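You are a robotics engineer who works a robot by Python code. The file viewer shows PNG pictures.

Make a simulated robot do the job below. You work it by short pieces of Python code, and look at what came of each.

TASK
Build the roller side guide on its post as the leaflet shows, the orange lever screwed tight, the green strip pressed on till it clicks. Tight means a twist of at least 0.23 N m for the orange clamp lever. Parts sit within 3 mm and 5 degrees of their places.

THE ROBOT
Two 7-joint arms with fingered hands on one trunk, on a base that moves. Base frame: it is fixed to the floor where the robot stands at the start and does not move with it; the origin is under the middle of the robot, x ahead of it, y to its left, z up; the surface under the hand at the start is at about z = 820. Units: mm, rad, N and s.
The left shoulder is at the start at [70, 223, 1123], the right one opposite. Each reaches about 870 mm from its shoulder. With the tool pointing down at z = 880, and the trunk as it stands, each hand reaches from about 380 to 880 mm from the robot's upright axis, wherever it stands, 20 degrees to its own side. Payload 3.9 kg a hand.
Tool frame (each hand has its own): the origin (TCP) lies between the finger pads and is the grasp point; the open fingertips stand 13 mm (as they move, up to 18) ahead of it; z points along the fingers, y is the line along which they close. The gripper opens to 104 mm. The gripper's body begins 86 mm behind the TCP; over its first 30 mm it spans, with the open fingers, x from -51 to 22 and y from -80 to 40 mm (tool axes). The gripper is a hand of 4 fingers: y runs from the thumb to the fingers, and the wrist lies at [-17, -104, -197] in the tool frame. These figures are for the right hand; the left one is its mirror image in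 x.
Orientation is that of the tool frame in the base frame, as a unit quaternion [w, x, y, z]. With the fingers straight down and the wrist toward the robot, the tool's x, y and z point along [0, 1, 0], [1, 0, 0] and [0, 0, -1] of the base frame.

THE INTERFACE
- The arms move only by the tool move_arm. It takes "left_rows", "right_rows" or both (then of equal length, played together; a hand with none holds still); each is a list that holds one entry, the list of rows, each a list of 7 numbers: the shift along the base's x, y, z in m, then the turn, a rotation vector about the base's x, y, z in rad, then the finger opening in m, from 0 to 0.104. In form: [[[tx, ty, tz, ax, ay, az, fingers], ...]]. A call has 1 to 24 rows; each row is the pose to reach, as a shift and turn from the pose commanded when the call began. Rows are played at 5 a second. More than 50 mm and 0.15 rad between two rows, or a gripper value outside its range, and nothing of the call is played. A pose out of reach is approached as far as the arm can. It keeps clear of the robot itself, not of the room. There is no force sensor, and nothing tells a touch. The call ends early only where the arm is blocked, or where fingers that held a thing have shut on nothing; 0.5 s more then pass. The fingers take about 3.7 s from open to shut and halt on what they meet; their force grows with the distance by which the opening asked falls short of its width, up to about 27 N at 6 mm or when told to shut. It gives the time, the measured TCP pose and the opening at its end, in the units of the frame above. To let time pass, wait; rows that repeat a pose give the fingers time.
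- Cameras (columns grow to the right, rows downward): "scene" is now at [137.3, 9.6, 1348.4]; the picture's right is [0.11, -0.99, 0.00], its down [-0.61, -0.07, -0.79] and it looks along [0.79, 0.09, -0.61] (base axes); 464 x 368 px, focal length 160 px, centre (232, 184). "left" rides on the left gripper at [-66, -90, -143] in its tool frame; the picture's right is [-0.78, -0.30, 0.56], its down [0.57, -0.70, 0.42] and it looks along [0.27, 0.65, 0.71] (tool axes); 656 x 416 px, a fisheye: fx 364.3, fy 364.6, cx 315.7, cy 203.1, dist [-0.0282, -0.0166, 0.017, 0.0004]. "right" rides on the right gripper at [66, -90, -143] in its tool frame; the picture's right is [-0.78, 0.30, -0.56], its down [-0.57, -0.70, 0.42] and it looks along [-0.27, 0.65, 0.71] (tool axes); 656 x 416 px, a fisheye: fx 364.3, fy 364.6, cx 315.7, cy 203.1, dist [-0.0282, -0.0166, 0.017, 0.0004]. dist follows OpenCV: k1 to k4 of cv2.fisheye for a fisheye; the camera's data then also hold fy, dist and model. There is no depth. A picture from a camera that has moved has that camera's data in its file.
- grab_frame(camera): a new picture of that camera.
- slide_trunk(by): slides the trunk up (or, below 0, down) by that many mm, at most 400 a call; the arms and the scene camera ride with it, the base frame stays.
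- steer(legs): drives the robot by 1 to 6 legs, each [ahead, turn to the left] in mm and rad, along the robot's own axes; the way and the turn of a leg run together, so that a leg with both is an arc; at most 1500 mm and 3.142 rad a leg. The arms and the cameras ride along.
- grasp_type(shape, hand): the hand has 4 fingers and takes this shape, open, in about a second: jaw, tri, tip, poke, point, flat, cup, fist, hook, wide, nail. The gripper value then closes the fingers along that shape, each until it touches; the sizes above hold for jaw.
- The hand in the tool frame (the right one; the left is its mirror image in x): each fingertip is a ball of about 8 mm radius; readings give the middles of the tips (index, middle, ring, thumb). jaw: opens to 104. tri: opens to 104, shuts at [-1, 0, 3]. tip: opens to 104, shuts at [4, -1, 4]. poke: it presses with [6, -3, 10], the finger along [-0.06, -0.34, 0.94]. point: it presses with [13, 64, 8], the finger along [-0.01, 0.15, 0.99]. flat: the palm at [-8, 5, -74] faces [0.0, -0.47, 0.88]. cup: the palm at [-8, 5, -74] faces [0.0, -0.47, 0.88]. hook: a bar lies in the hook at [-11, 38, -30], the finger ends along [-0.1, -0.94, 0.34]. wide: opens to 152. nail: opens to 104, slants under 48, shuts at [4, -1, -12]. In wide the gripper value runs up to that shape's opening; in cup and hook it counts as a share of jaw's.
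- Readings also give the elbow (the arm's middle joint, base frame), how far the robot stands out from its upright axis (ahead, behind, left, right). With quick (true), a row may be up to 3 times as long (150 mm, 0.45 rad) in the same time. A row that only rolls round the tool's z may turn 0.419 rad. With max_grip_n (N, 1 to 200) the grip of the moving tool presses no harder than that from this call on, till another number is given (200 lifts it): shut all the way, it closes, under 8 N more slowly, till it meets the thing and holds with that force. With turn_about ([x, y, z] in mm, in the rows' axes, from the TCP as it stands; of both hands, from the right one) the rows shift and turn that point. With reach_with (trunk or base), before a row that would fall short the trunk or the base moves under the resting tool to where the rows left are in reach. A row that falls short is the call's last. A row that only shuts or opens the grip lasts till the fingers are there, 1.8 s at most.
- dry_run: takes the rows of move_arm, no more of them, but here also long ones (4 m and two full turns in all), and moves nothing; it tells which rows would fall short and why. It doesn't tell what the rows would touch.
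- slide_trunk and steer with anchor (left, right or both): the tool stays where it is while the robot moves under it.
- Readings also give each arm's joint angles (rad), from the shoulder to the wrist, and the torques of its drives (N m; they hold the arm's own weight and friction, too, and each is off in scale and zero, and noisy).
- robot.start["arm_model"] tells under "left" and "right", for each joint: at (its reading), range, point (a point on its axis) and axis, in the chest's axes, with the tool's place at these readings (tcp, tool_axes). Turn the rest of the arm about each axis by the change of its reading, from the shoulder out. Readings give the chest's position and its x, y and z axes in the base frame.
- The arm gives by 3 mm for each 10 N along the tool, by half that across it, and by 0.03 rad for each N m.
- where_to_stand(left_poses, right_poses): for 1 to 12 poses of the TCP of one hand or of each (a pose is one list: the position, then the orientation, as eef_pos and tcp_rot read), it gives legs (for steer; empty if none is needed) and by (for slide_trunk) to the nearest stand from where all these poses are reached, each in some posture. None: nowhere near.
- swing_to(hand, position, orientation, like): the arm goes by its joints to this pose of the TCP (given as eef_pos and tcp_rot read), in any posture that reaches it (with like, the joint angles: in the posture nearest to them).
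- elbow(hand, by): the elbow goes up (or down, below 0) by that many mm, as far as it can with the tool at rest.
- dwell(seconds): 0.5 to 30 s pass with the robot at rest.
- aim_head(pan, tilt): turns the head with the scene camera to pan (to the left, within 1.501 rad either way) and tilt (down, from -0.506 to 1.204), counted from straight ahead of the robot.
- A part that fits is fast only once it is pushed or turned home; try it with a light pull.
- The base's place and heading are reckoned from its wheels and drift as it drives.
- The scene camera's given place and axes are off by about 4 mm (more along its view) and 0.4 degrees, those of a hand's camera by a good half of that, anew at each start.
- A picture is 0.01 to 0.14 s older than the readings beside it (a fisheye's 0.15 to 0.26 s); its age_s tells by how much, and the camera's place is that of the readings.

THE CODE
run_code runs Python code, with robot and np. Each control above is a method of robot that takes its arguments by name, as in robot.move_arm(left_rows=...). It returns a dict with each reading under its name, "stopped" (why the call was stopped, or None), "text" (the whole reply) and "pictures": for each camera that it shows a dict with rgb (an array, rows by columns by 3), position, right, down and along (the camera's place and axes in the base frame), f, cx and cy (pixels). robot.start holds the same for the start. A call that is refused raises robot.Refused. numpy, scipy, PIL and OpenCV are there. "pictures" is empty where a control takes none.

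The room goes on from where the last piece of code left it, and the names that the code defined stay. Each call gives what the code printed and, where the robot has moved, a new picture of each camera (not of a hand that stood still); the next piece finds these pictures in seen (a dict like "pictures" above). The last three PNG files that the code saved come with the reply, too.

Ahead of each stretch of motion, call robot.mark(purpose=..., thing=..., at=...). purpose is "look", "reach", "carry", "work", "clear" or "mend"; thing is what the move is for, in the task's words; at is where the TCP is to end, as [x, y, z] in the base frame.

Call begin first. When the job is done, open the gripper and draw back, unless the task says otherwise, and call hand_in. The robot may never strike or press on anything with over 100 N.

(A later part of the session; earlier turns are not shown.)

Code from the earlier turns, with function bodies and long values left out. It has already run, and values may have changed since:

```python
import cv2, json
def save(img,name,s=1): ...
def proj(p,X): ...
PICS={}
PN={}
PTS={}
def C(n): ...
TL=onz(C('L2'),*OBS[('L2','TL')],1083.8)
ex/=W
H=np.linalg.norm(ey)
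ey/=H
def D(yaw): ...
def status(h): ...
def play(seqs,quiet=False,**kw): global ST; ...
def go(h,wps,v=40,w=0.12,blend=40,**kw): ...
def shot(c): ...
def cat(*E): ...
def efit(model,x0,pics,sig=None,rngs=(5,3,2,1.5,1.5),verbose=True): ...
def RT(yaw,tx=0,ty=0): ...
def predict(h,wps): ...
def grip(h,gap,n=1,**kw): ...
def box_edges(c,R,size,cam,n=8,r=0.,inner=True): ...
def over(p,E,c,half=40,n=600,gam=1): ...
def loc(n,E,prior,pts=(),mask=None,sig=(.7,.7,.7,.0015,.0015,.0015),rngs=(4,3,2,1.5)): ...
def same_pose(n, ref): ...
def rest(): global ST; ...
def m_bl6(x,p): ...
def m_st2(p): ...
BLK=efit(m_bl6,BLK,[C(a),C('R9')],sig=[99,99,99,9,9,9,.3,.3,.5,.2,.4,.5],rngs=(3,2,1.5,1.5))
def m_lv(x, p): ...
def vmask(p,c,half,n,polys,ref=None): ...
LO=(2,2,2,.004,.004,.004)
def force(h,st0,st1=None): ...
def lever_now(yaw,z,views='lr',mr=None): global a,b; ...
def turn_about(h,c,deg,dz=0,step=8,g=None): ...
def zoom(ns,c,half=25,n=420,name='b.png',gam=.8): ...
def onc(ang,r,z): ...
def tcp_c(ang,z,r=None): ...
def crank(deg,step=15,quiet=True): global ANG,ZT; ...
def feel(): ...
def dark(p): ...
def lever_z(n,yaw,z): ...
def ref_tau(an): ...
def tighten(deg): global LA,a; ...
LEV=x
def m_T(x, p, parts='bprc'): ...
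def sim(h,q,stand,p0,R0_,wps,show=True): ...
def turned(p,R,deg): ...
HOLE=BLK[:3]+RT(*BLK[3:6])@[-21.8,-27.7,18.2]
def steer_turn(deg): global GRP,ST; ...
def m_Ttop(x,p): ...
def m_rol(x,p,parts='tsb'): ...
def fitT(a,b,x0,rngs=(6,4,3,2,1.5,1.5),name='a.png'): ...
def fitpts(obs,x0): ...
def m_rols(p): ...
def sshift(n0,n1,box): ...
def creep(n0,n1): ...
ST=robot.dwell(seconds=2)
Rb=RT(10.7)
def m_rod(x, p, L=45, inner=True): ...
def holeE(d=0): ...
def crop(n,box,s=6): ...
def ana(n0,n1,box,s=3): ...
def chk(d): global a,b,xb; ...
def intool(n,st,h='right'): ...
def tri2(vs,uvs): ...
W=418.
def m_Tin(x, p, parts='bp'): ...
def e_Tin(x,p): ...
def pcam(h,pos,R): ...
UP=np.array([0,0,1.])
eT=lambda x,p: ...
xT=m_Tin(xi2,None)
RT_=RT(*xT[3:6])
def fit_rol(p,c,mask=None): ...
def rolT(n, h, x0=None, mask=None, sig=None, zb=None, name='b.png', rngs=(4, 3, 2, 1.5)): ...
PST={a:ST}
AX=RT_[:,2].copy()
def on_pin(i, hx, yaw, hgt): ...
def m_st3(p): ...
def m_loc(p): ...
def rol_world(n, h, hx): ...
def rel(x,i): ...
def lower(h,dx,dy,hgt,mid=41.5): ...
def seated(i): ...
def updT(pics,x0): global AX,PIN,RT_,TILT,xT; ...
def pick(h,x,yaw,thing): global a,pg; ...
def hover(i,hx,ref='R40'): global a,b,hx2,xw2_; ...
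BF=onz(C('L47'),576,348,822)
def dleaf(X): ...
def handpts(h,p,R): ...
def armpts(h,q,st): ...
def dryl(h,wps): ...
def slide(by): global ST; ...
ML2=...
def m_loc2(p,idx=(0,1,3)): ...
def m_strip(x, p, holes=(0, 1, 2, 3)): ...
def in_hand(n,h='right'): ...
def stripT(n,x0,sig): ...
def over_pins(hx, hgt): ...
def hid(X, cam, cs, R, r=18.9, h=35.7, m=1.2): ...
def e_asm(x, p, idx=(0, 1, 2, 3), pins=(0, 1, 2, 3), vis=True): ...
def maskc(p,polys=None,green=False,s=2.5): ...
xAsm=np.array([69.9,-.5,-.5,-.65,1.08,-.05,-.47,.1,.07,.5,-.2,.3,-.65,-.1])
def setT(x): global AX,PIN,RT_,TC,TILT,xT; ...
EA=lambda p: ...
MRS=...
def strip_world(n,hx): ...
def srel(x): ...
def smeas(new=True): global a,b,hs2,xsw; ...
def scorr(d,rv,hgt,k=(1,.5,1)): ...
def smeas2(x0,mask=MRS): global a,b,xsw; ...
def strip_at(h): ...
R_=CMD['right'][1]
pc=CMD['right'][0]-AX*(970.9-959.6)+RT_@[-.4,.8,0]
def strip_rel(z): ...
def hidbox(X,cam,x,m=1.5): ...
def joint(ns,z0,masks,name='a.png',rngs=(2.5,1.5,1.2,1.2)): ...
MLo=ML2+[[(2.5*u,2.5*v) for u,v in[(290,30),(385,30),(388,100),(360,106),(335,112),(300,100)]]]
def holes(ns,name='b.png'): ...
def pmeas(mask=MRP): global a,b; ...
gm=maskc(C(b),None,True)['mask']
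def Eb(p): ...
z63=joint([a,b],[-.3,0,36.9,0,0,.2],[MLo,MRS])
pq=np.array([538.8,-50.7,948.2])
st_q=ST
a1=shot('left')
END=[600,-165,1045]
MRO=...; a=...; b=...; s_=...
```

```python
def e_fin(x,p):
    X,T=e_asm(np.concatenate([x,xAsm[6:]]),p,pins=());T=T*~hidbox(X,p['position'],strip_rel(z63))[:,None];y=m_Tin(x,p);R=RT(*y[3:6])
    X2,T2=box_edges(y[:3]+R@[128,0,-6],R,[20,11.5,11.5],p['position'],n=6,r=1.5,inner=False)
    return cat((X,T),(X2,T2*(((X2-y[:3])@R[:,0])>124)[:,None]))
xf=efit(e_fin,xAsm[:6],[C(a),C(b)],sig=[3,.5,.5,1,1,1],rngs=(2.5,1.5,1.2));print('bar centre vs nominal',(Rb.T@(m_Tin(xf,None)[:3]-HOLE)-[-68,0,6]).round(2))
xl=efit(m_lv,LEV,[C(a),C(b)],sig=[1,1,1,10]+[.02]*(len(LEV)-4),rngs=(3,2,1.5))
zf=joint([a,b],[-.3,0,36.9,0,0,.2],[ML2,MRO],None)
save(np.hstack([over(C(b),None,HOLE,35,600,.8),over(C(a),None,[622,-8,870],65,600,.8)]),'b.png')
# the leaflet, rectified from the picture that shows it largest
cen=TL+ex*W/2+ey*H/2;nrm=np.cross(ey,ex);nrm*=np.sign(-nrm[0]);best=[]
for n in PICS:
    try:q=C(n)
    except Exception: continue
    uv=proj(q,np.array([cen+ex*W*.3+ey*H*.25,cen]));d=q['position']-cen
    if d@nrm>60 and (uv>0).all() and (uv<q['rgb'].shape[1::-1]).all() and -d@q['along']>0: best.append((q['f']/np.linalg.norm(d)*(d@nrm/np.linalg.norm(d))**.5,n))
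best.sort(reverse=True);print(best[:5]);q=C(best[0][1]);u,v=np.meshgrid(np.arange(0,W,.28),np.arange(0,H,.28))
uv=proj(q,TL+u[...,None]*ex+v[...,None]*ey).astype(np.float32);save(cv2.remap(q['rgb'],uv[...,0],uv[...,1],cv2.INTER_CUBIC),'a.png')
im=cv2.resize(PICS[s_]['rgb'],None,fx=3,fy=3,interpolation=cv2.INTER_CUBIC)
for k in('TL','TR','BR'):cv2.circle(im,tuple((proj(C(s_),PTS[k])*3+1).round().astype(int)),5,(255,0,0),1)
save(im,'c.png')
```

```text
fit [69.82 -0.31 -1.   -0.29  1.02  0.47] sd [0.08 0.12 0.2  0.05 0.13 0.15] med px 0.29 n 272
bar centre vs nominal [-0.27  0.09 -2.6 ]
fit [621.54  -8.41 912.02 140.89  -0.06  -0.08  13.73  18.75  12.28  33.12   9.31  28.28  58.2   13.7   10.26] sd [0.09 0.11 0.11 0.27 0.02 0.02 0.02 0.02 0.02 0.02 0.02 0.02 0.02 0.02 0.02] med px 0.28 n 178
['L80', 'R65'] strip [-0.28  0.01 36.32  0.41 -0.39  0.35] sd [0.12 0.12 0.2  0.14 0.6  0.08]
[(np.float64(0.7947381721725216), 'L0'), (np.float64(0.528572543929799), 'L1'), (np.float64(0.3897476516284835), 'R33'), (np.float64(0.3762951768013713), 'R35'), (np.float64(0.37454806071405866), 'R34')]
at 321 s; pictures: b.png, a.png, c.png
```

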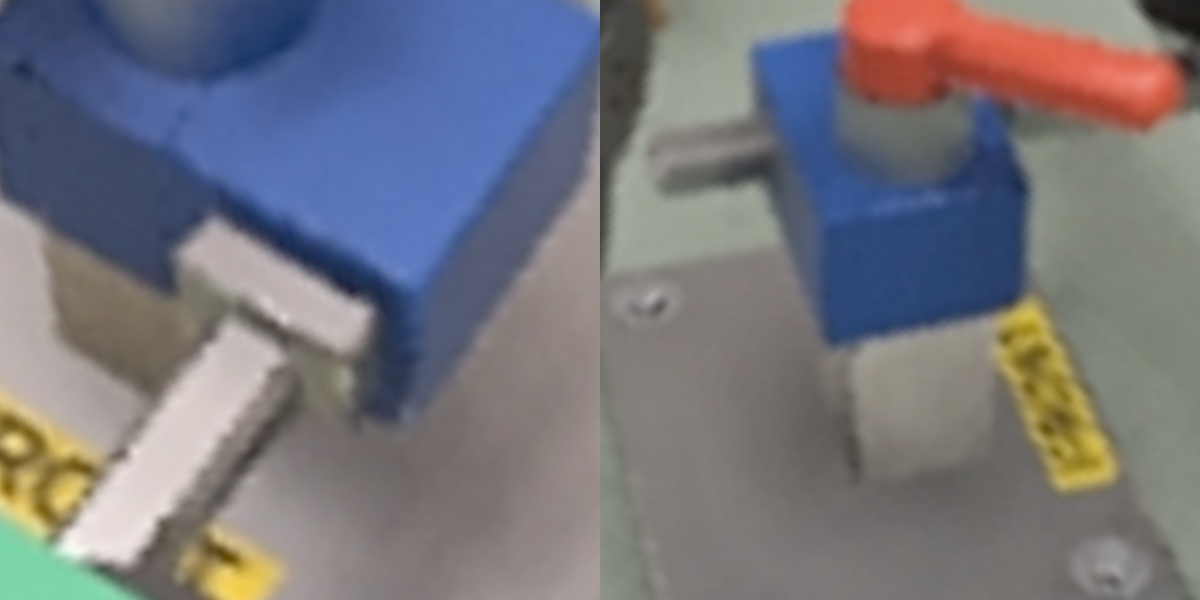

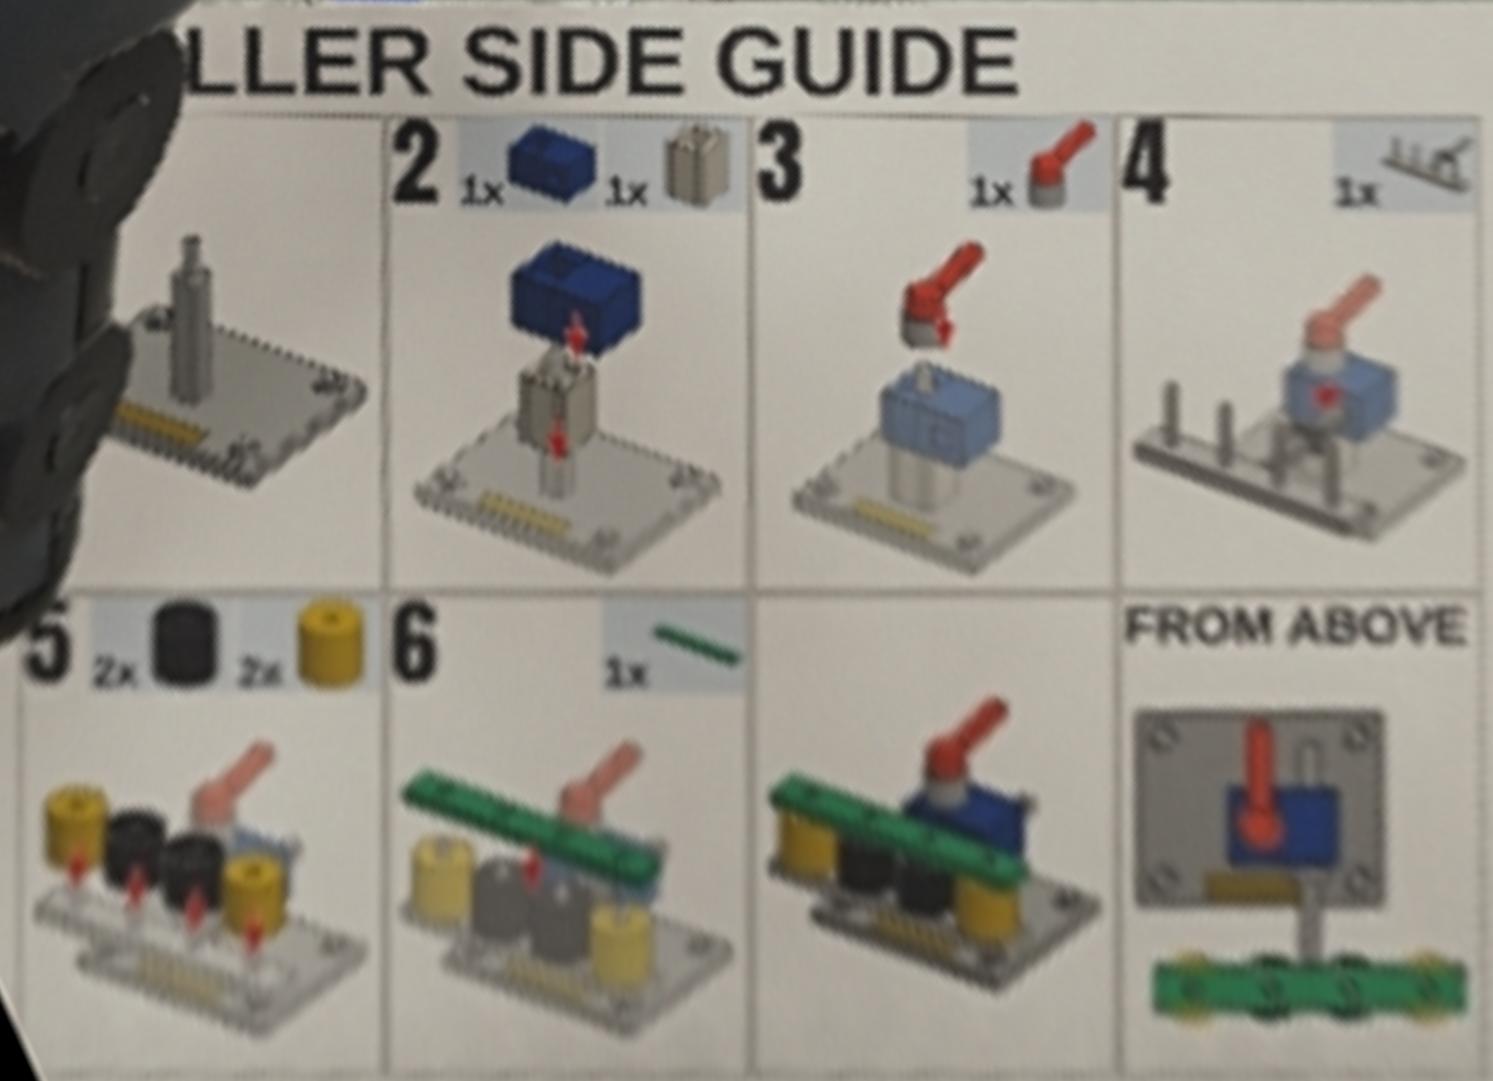

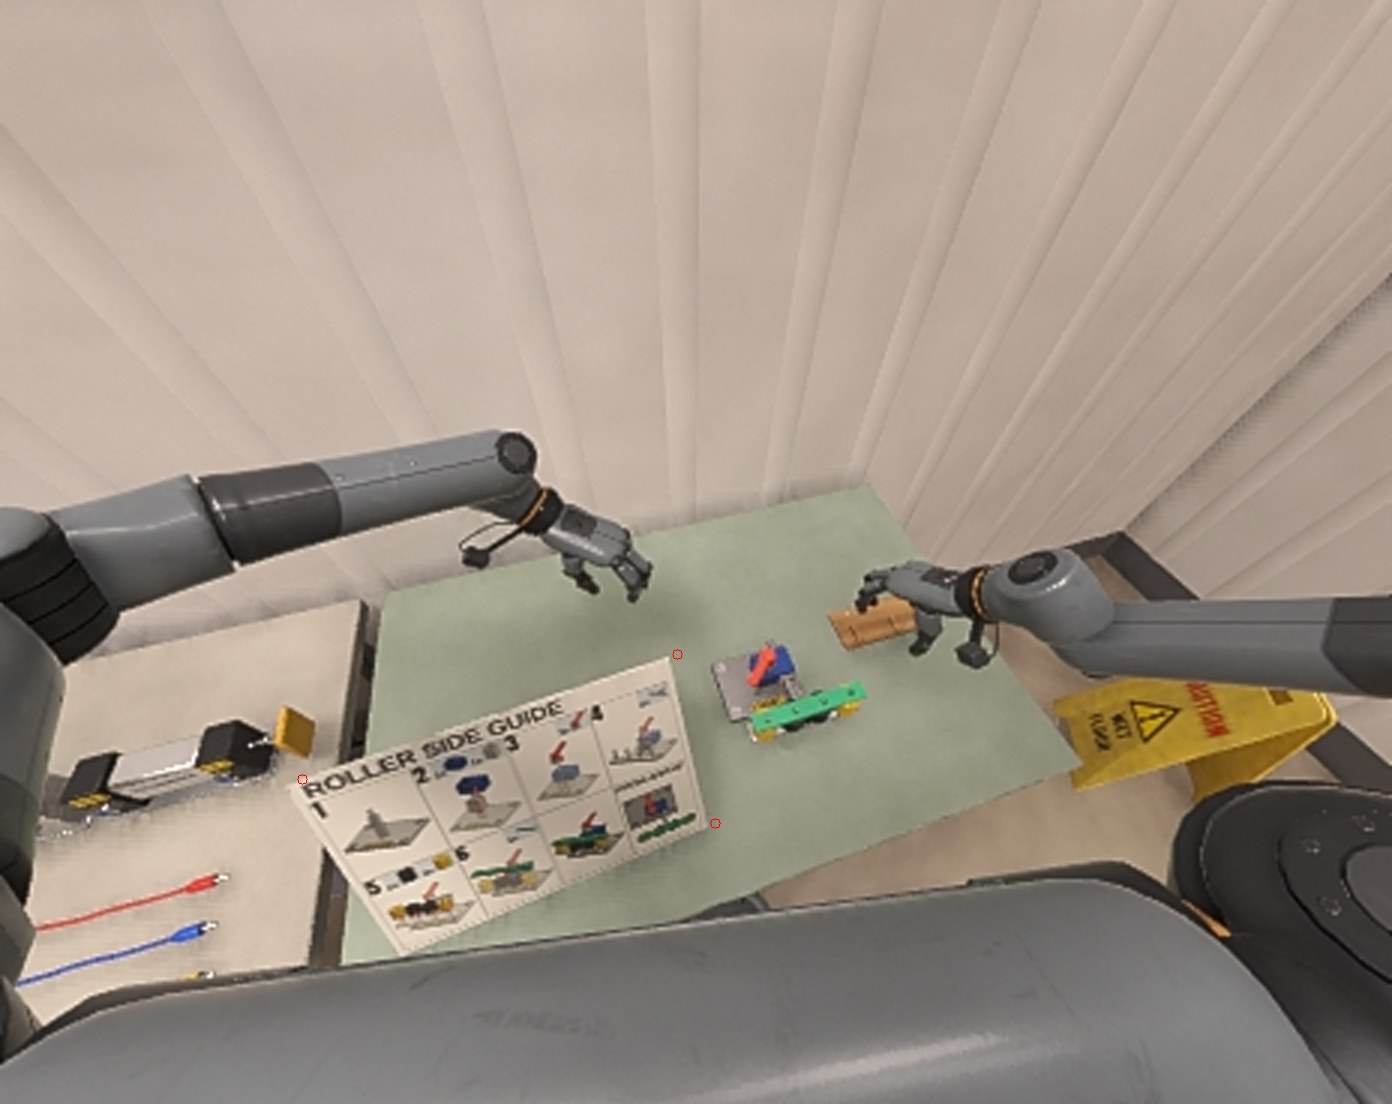

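```python
for n in [k for k in PICS if k[0]=='L' and int(k[1:])>=34]+[k for k in PICS if k[0]=='R' and int(k[1:])>=20]:
    if n not in PN: continue
    q=C(n);uv=proj(q,np.array([[622,-8,945],[584,29,952]]))
    if not((uv>8).all() and (uv<[648,408]).all()):continue
    x=efit(m_lv,LEV,[q],sig=[.7,.7,.3,10]+[.02]*(len(LEV)-4),rngs=(4,3,2,1.5),verbose=False);print(n,x[:4].round(1),(q['position']-[622,-8,945]).round())
save(np.hstack([ana('R40','R47',(200,70,320,200),6),ana('L66','L80',(300,90,420,220),6)]),'a.png')
save(np.hstack([over(C(n),m_lv(LEV,C(n)),[605,10,940],50,450,.8) for n in('L47','R40','L80','R65')]),'b.png')
```

```text
L34 [621.7  -7.8 913.3 141.8] [ 63. 239. 132.]
L35 [621.7  -8.2 913.1 145.5] [ 63. 239. 132.]
L36 [621.7  -8.2 913.1 145.5] [ 63. 239. 132.]
L37 [621.6  -7.8 913.3 139. ] [ 62. 238. 132.]
L38 [621.8  -7.5 913.3 135.1] [ 62. 238. 132.]
L39 [621.6  -7.7 913.4 136.1] [ 63. 239. 132.]
L47 [621.8  -7.3 913.6 137.6] [ 49. 263. 123.]
L48 [622.   -7.3 913.5 137.7] [ 49. 263. 123.]
L50 [621.9  -7.4 913.6 137.8] [ 49. 263. 123.]
L51 [621.7  -7.3 913.6 139.6] [ 49. 263. 123.]
L52 [621.6  -7.2 913.5 140.2] [ 48. 263. 123.]
L53 [621.6  -7.3 913.5 139.5] [ 48. 263. 123.]
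L56 [622.8  -7.6 913.6 137.4] [-215.   -5.  172.]
L60 [620.5  -9.2 913.1 133.3] [-183.  -97.  176.]
L66 [621.5  -7.9 913.2 139.1] [ 33. 348. 248.]
L67 [621.2  -7.9 913.2 139. ] [ 33. 348. 248.]
L68 [621.4  -7.9 913.3 139.3] [ 33. 348. 248.]
L69 [621.1  -8.  913.3 138.9] [ 33. 348. 248.]
L70 [621.5  -7.8 913.2 139.2] [ 33. 349. 248.]
L71 [621.3  -8.  913.3 139.2] [ 33. 349. 248.]
L72 [621.5  -7.6 913.3 139.6] [ 33. 349. 248.]
L73 [621.4  -7.7 913.2 139.2] [ 33. 349. 248.]
L74 [621.6  -7.2 913.1 139.8] [ 32. 350. 249.]
L75 [621.5  -7.2 913.2 139.5] [ 32. 350. 248.]
L76 [621.4  -7.3 913.2 139.3] [ 30. 352. 249.]
L77 [621.   -7.5 913.2 139.2] [ 32. 349. 248.]
L79 [621.3  -6.1 912.9 138.9] [ 32. 350. 247.]
L80 [621.3  -7.1 913.2 139.6] [ 33. 349. 248.]
R33 [621.  -10.1 913.1 126.9] [-171. -153.  106.]
R34 [621.4 -10.5 912.9 137.7] [-158. -152.  104.]
R36 [621.   -8.5 913.1 136.7] [-153. -150.  103.]
R37 [622.1  -8.6 913.1 133.9] [-111. -141.  103.]
R38 [621.   -9.3 912.8 135.2] [ -97. -138.  100.]
R40 [621.8  -8.2 912.9 142.2] [ -23. -269.  150.]
R41 [621.8  -8.  913.  143.1] [ -23. -269.  150.]
R42 [621.6  -8.3 913.3 143.7] [ -23. -269.  150.]
R43 [621.8  -8.2 912.9 142.7] [ -23. -269.  150.]
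R44 [621.7  -8.1 912.9 142.8] [ -23. -269.  150.]
R45 [621.7  -8.3 913.3 144.6] [ -23. -269.  150.]
R46 [621.7  -8.1 912.8 142.4] [ -23. -269.  150.]
R47 [621.8  -8.3 913.2 139.7] [ -23. -269.  150.]
R48 [621.6  -8.2 913.2 131.3] [ -23. -269.  150.]
R52 [620.5  -8.5 912.9 134.6] [-192.  -40.  177.]
R53 [621.3  -8.2 913.1 133.9] [-195.  -39.  173.]
R57 [621.3  -8.1 913.  136. ] [-191.    3.  159.]
R58 [621.6  -8.2 913.1 135.8] [-188.    2.  156.]
R59 [621.1  -8.1 913.  135.4] [-188.    3.  148.]
R60 [621.4  -8.3 913.1 136.6] [-189.    2.  171.]
R61 [621.6  -8.6 913.1 135.4] [-189.    4.  158.]
R62 [621.7  -8.  913.2 133.6] [-188.    5.  158.]
R63 [621.3  -8.2 913.  136.3] [-189.    3.  167.]
R64 [620.9  -7.9 912.9 136.5] [-189.    3.  148.]
R65 [621.3  -8.4 913.  141.7] [-133. -143.  245.]
at 321 s; pictures: a.png, b.png
```

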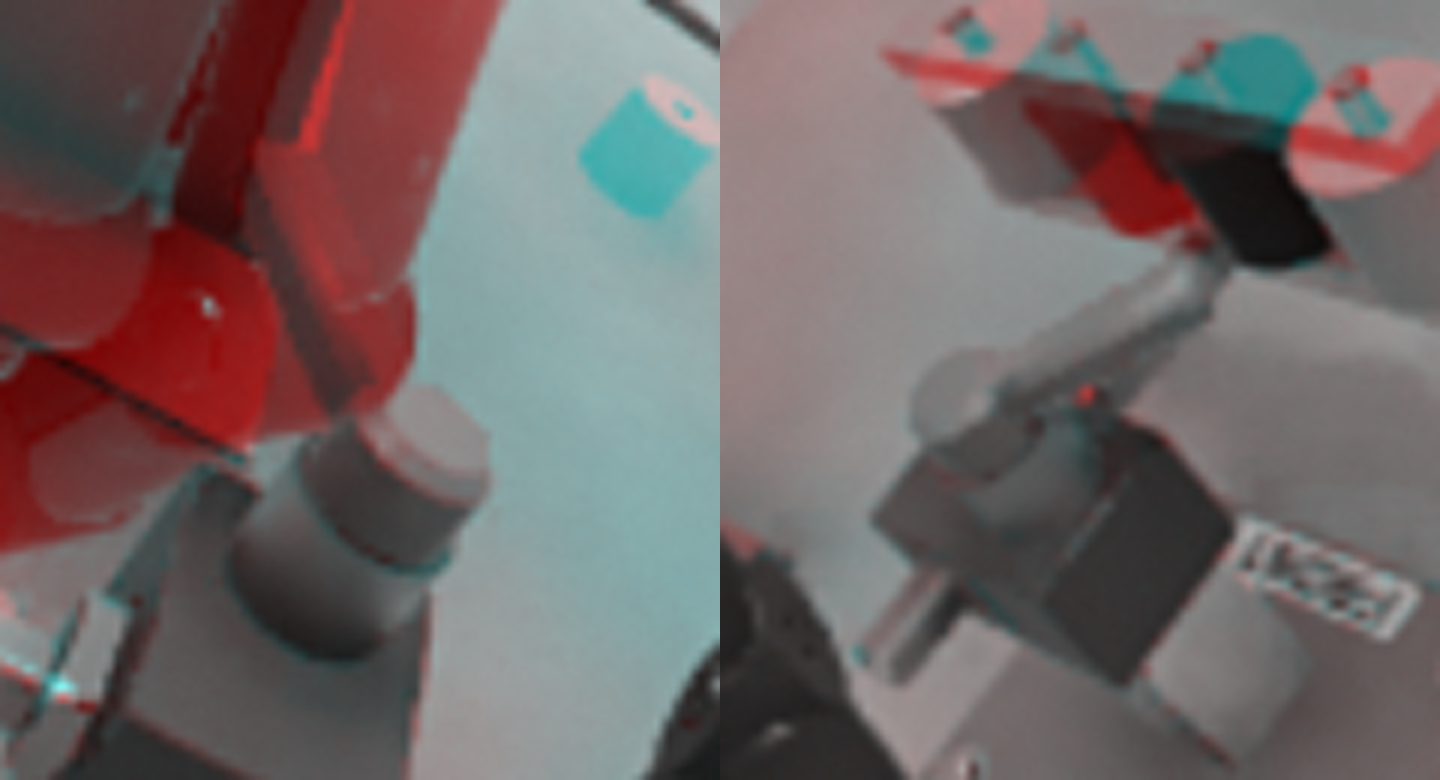

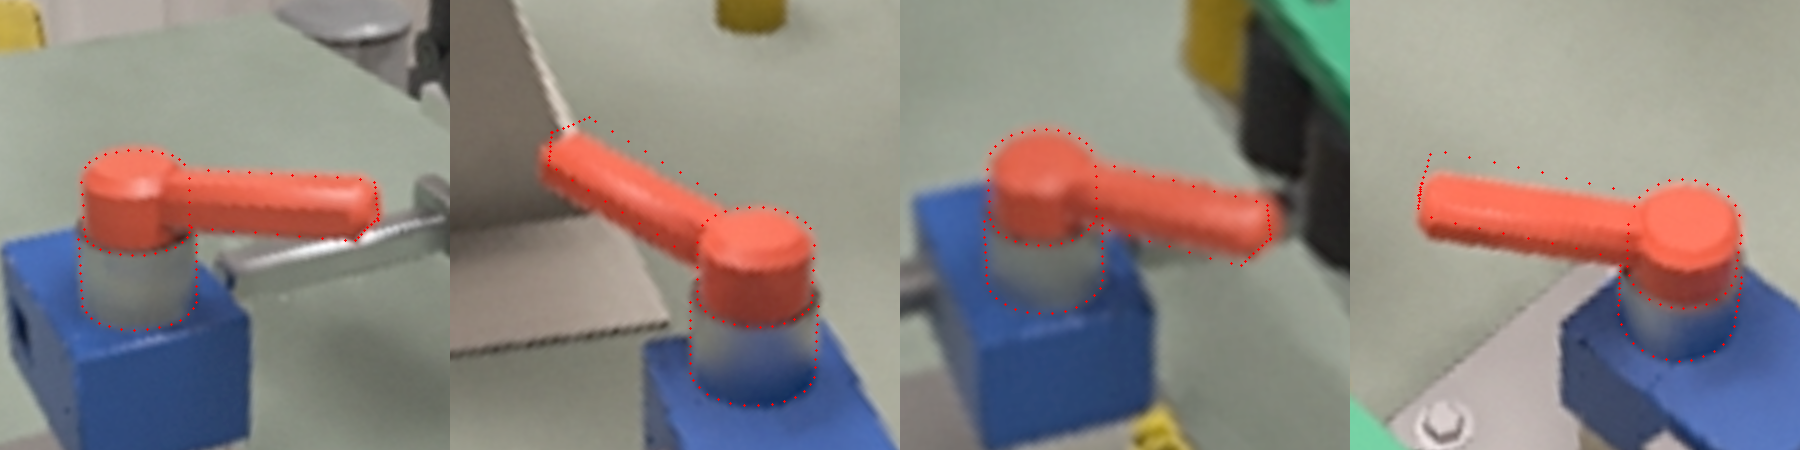

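```python
def orange(n):
    q=dict(C(n));g=q['rgb'].astype(np.float32);o=np.clip((g[...,0]-np.maximum(g[...,1],g[...,2]))/(g[...,0]+20)*450,0,255);q['rgb']=np.dstack([o]*3).astype(np.uint8)
    for k in list(q):
        if k not in('rgb','position','right','down','along','f','fy','cx','cy','dist','model'):q.pop(k)
    return q
def m_lo(x,p):
    X,T=m_lv(x,p);return X,T*(X[:,2]>x[2]+x[7]+1.5)[:,None]
x0=LEV.copy();x0[3]=141;x0[10]=7
LV2=efit(m_lo,x0,[orange(n) for n in('L53','R40','R46','R54','R57','R65','L80')],sig=[1,1,.2,10,.1,.1,.02,.02,1,1,3,1,2,1,1],rngs=(6,4,3,2,1.5))
for n in('L36','L37','L38','L39','L47','L50','L51','L53','R40','R43','R46','L66','R54','R57','R63','R65','L80'):
    x=efit(m_lo,LV2,[orange(n)],sig=[.7,.7,.3,10]+[.01]*(len(LEV)-4),rngs=(5,4,3,2,1.5),verbose=False);print(n,x[:4].round(1))
save(np.hstack([over(C(n),m_lo(LV2,C(n)),[605,10,940],50,450,.8) for n in('L39','R40','L80','R65')]),'b.png')
print('leaflet corners now vs first map:')
save(np.hstack([over(C(n),(np.array([X]),np.ones((1,3))),X,40,400,.8) for n,X in(('R46',PTS['BR']),('L80',PTS['TR']),('L80',BF),('R65',BF))]),'a.png')
```

```text
fit [621.16  -8.15 913.32 140.74  -0.04  -0.07  13.73  18.75  12.11  33.03   8.65  27.57  57.53  12.24  12.03] sd [0.1  0.12 0.19 0.19 0.1  0.1  0.02 0.02 0.1  0.24 0.32 0.29 0.14 0.2  0.19] med px 0.30 n 279
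L36 [621.6  -7.7 913.1 150.1]
L37 [621.6  -7.8 913.1 143. ]
L38 [621.7  -7.4 913.  139.5]
L39 [621.5  -7.9 913.3 139.4]
L47 [621.7  -8.  913.4 140. ]
L50 [621.8  -8.3 913.5 139.9]
L51 [620.9  -6.2 913.3 145.1]
L53 [620.3  -7.  913.4 143.5]
R40 [621.4  -7.9 913.4 140.9]
R43 [621.2  -8.1 913.2 140.3]
R46 [621.1  -8.  913.3 140.9]
L66 [621.3  -7.9 913.3 141.4]
R54 [620.1 -10.  912.4 141. ]
R57 [621.3  -8.4 913.1 140.7]
R63 [621.3  -8.3 913.2 140.8]
R65 [620.6  -8.2 913.5 139.8]
L80 [620.8  -7.1 913.2 142.2]
leaflet corners now vs first map:
at 321 s; pictures: b.png, a.png
```

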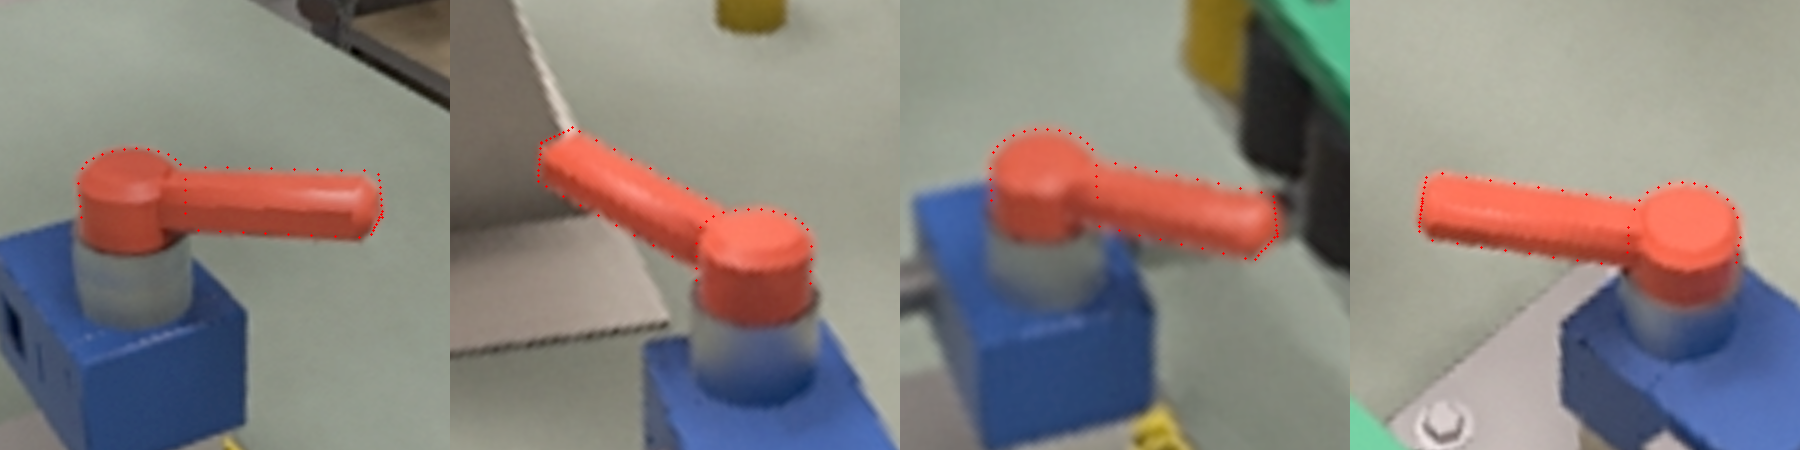

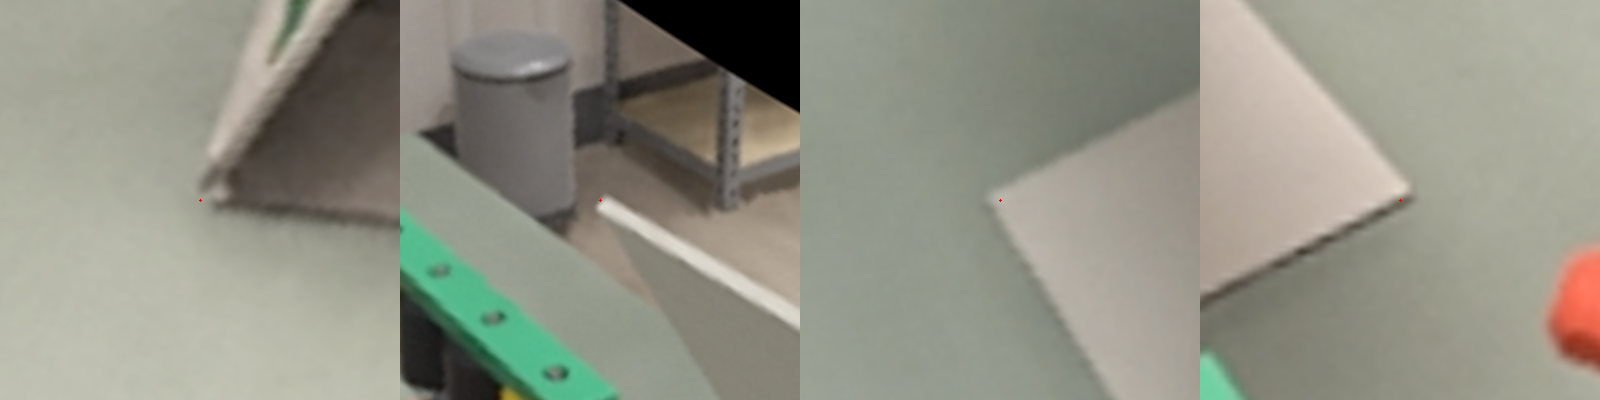

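```python
def oana(n0,n1,box,s=8):
    x0,y0,x1,y1=box;g0,g1=[cv2.resize(np.clip((PICS[n]['rgb'][y0:y1,x0:x1,0].astype(int)-PICS[n]['rgb'][y0:y1,x0:x1,1])*1.7,0,255).astype(np.uint8),None,fx=s,fy=s,interpolation=cv2.INTER_CUBIC) for n in(n0,n1)];return np.dstack([g0,g1,g1])
save(np.hstack([oana('L47','L51',(440,70,545,125)),oana('L47','L53',(440,70,545,125))]),'a.png')
```

```text
at 321 s; pictures: a.png
```

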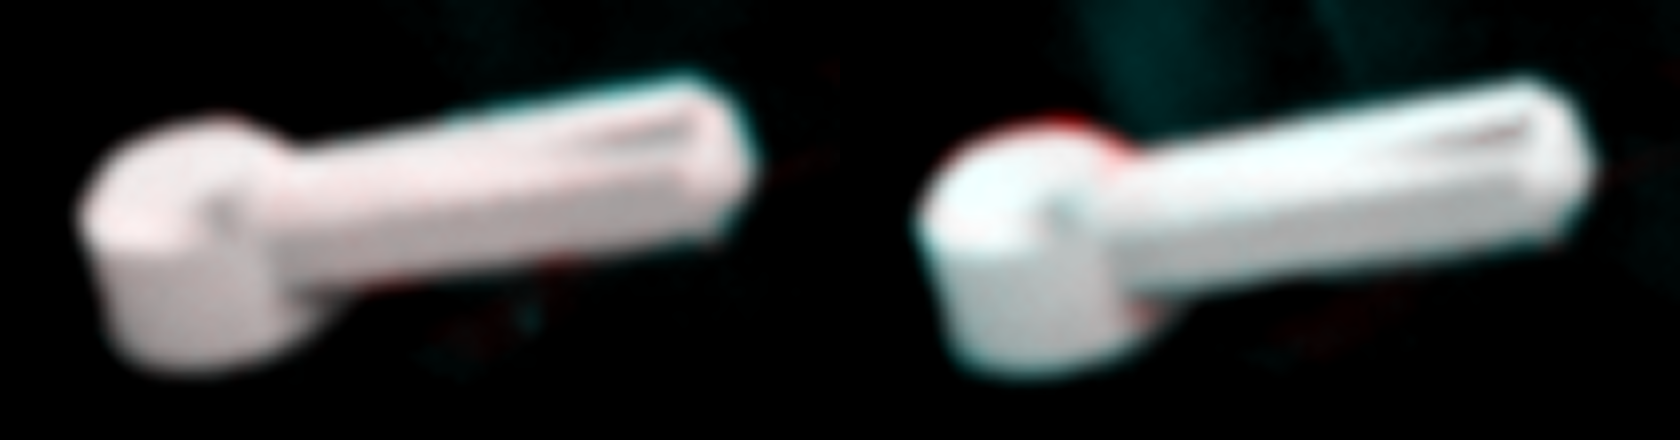

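Request:
hand_in()

```text
Handed in.
```

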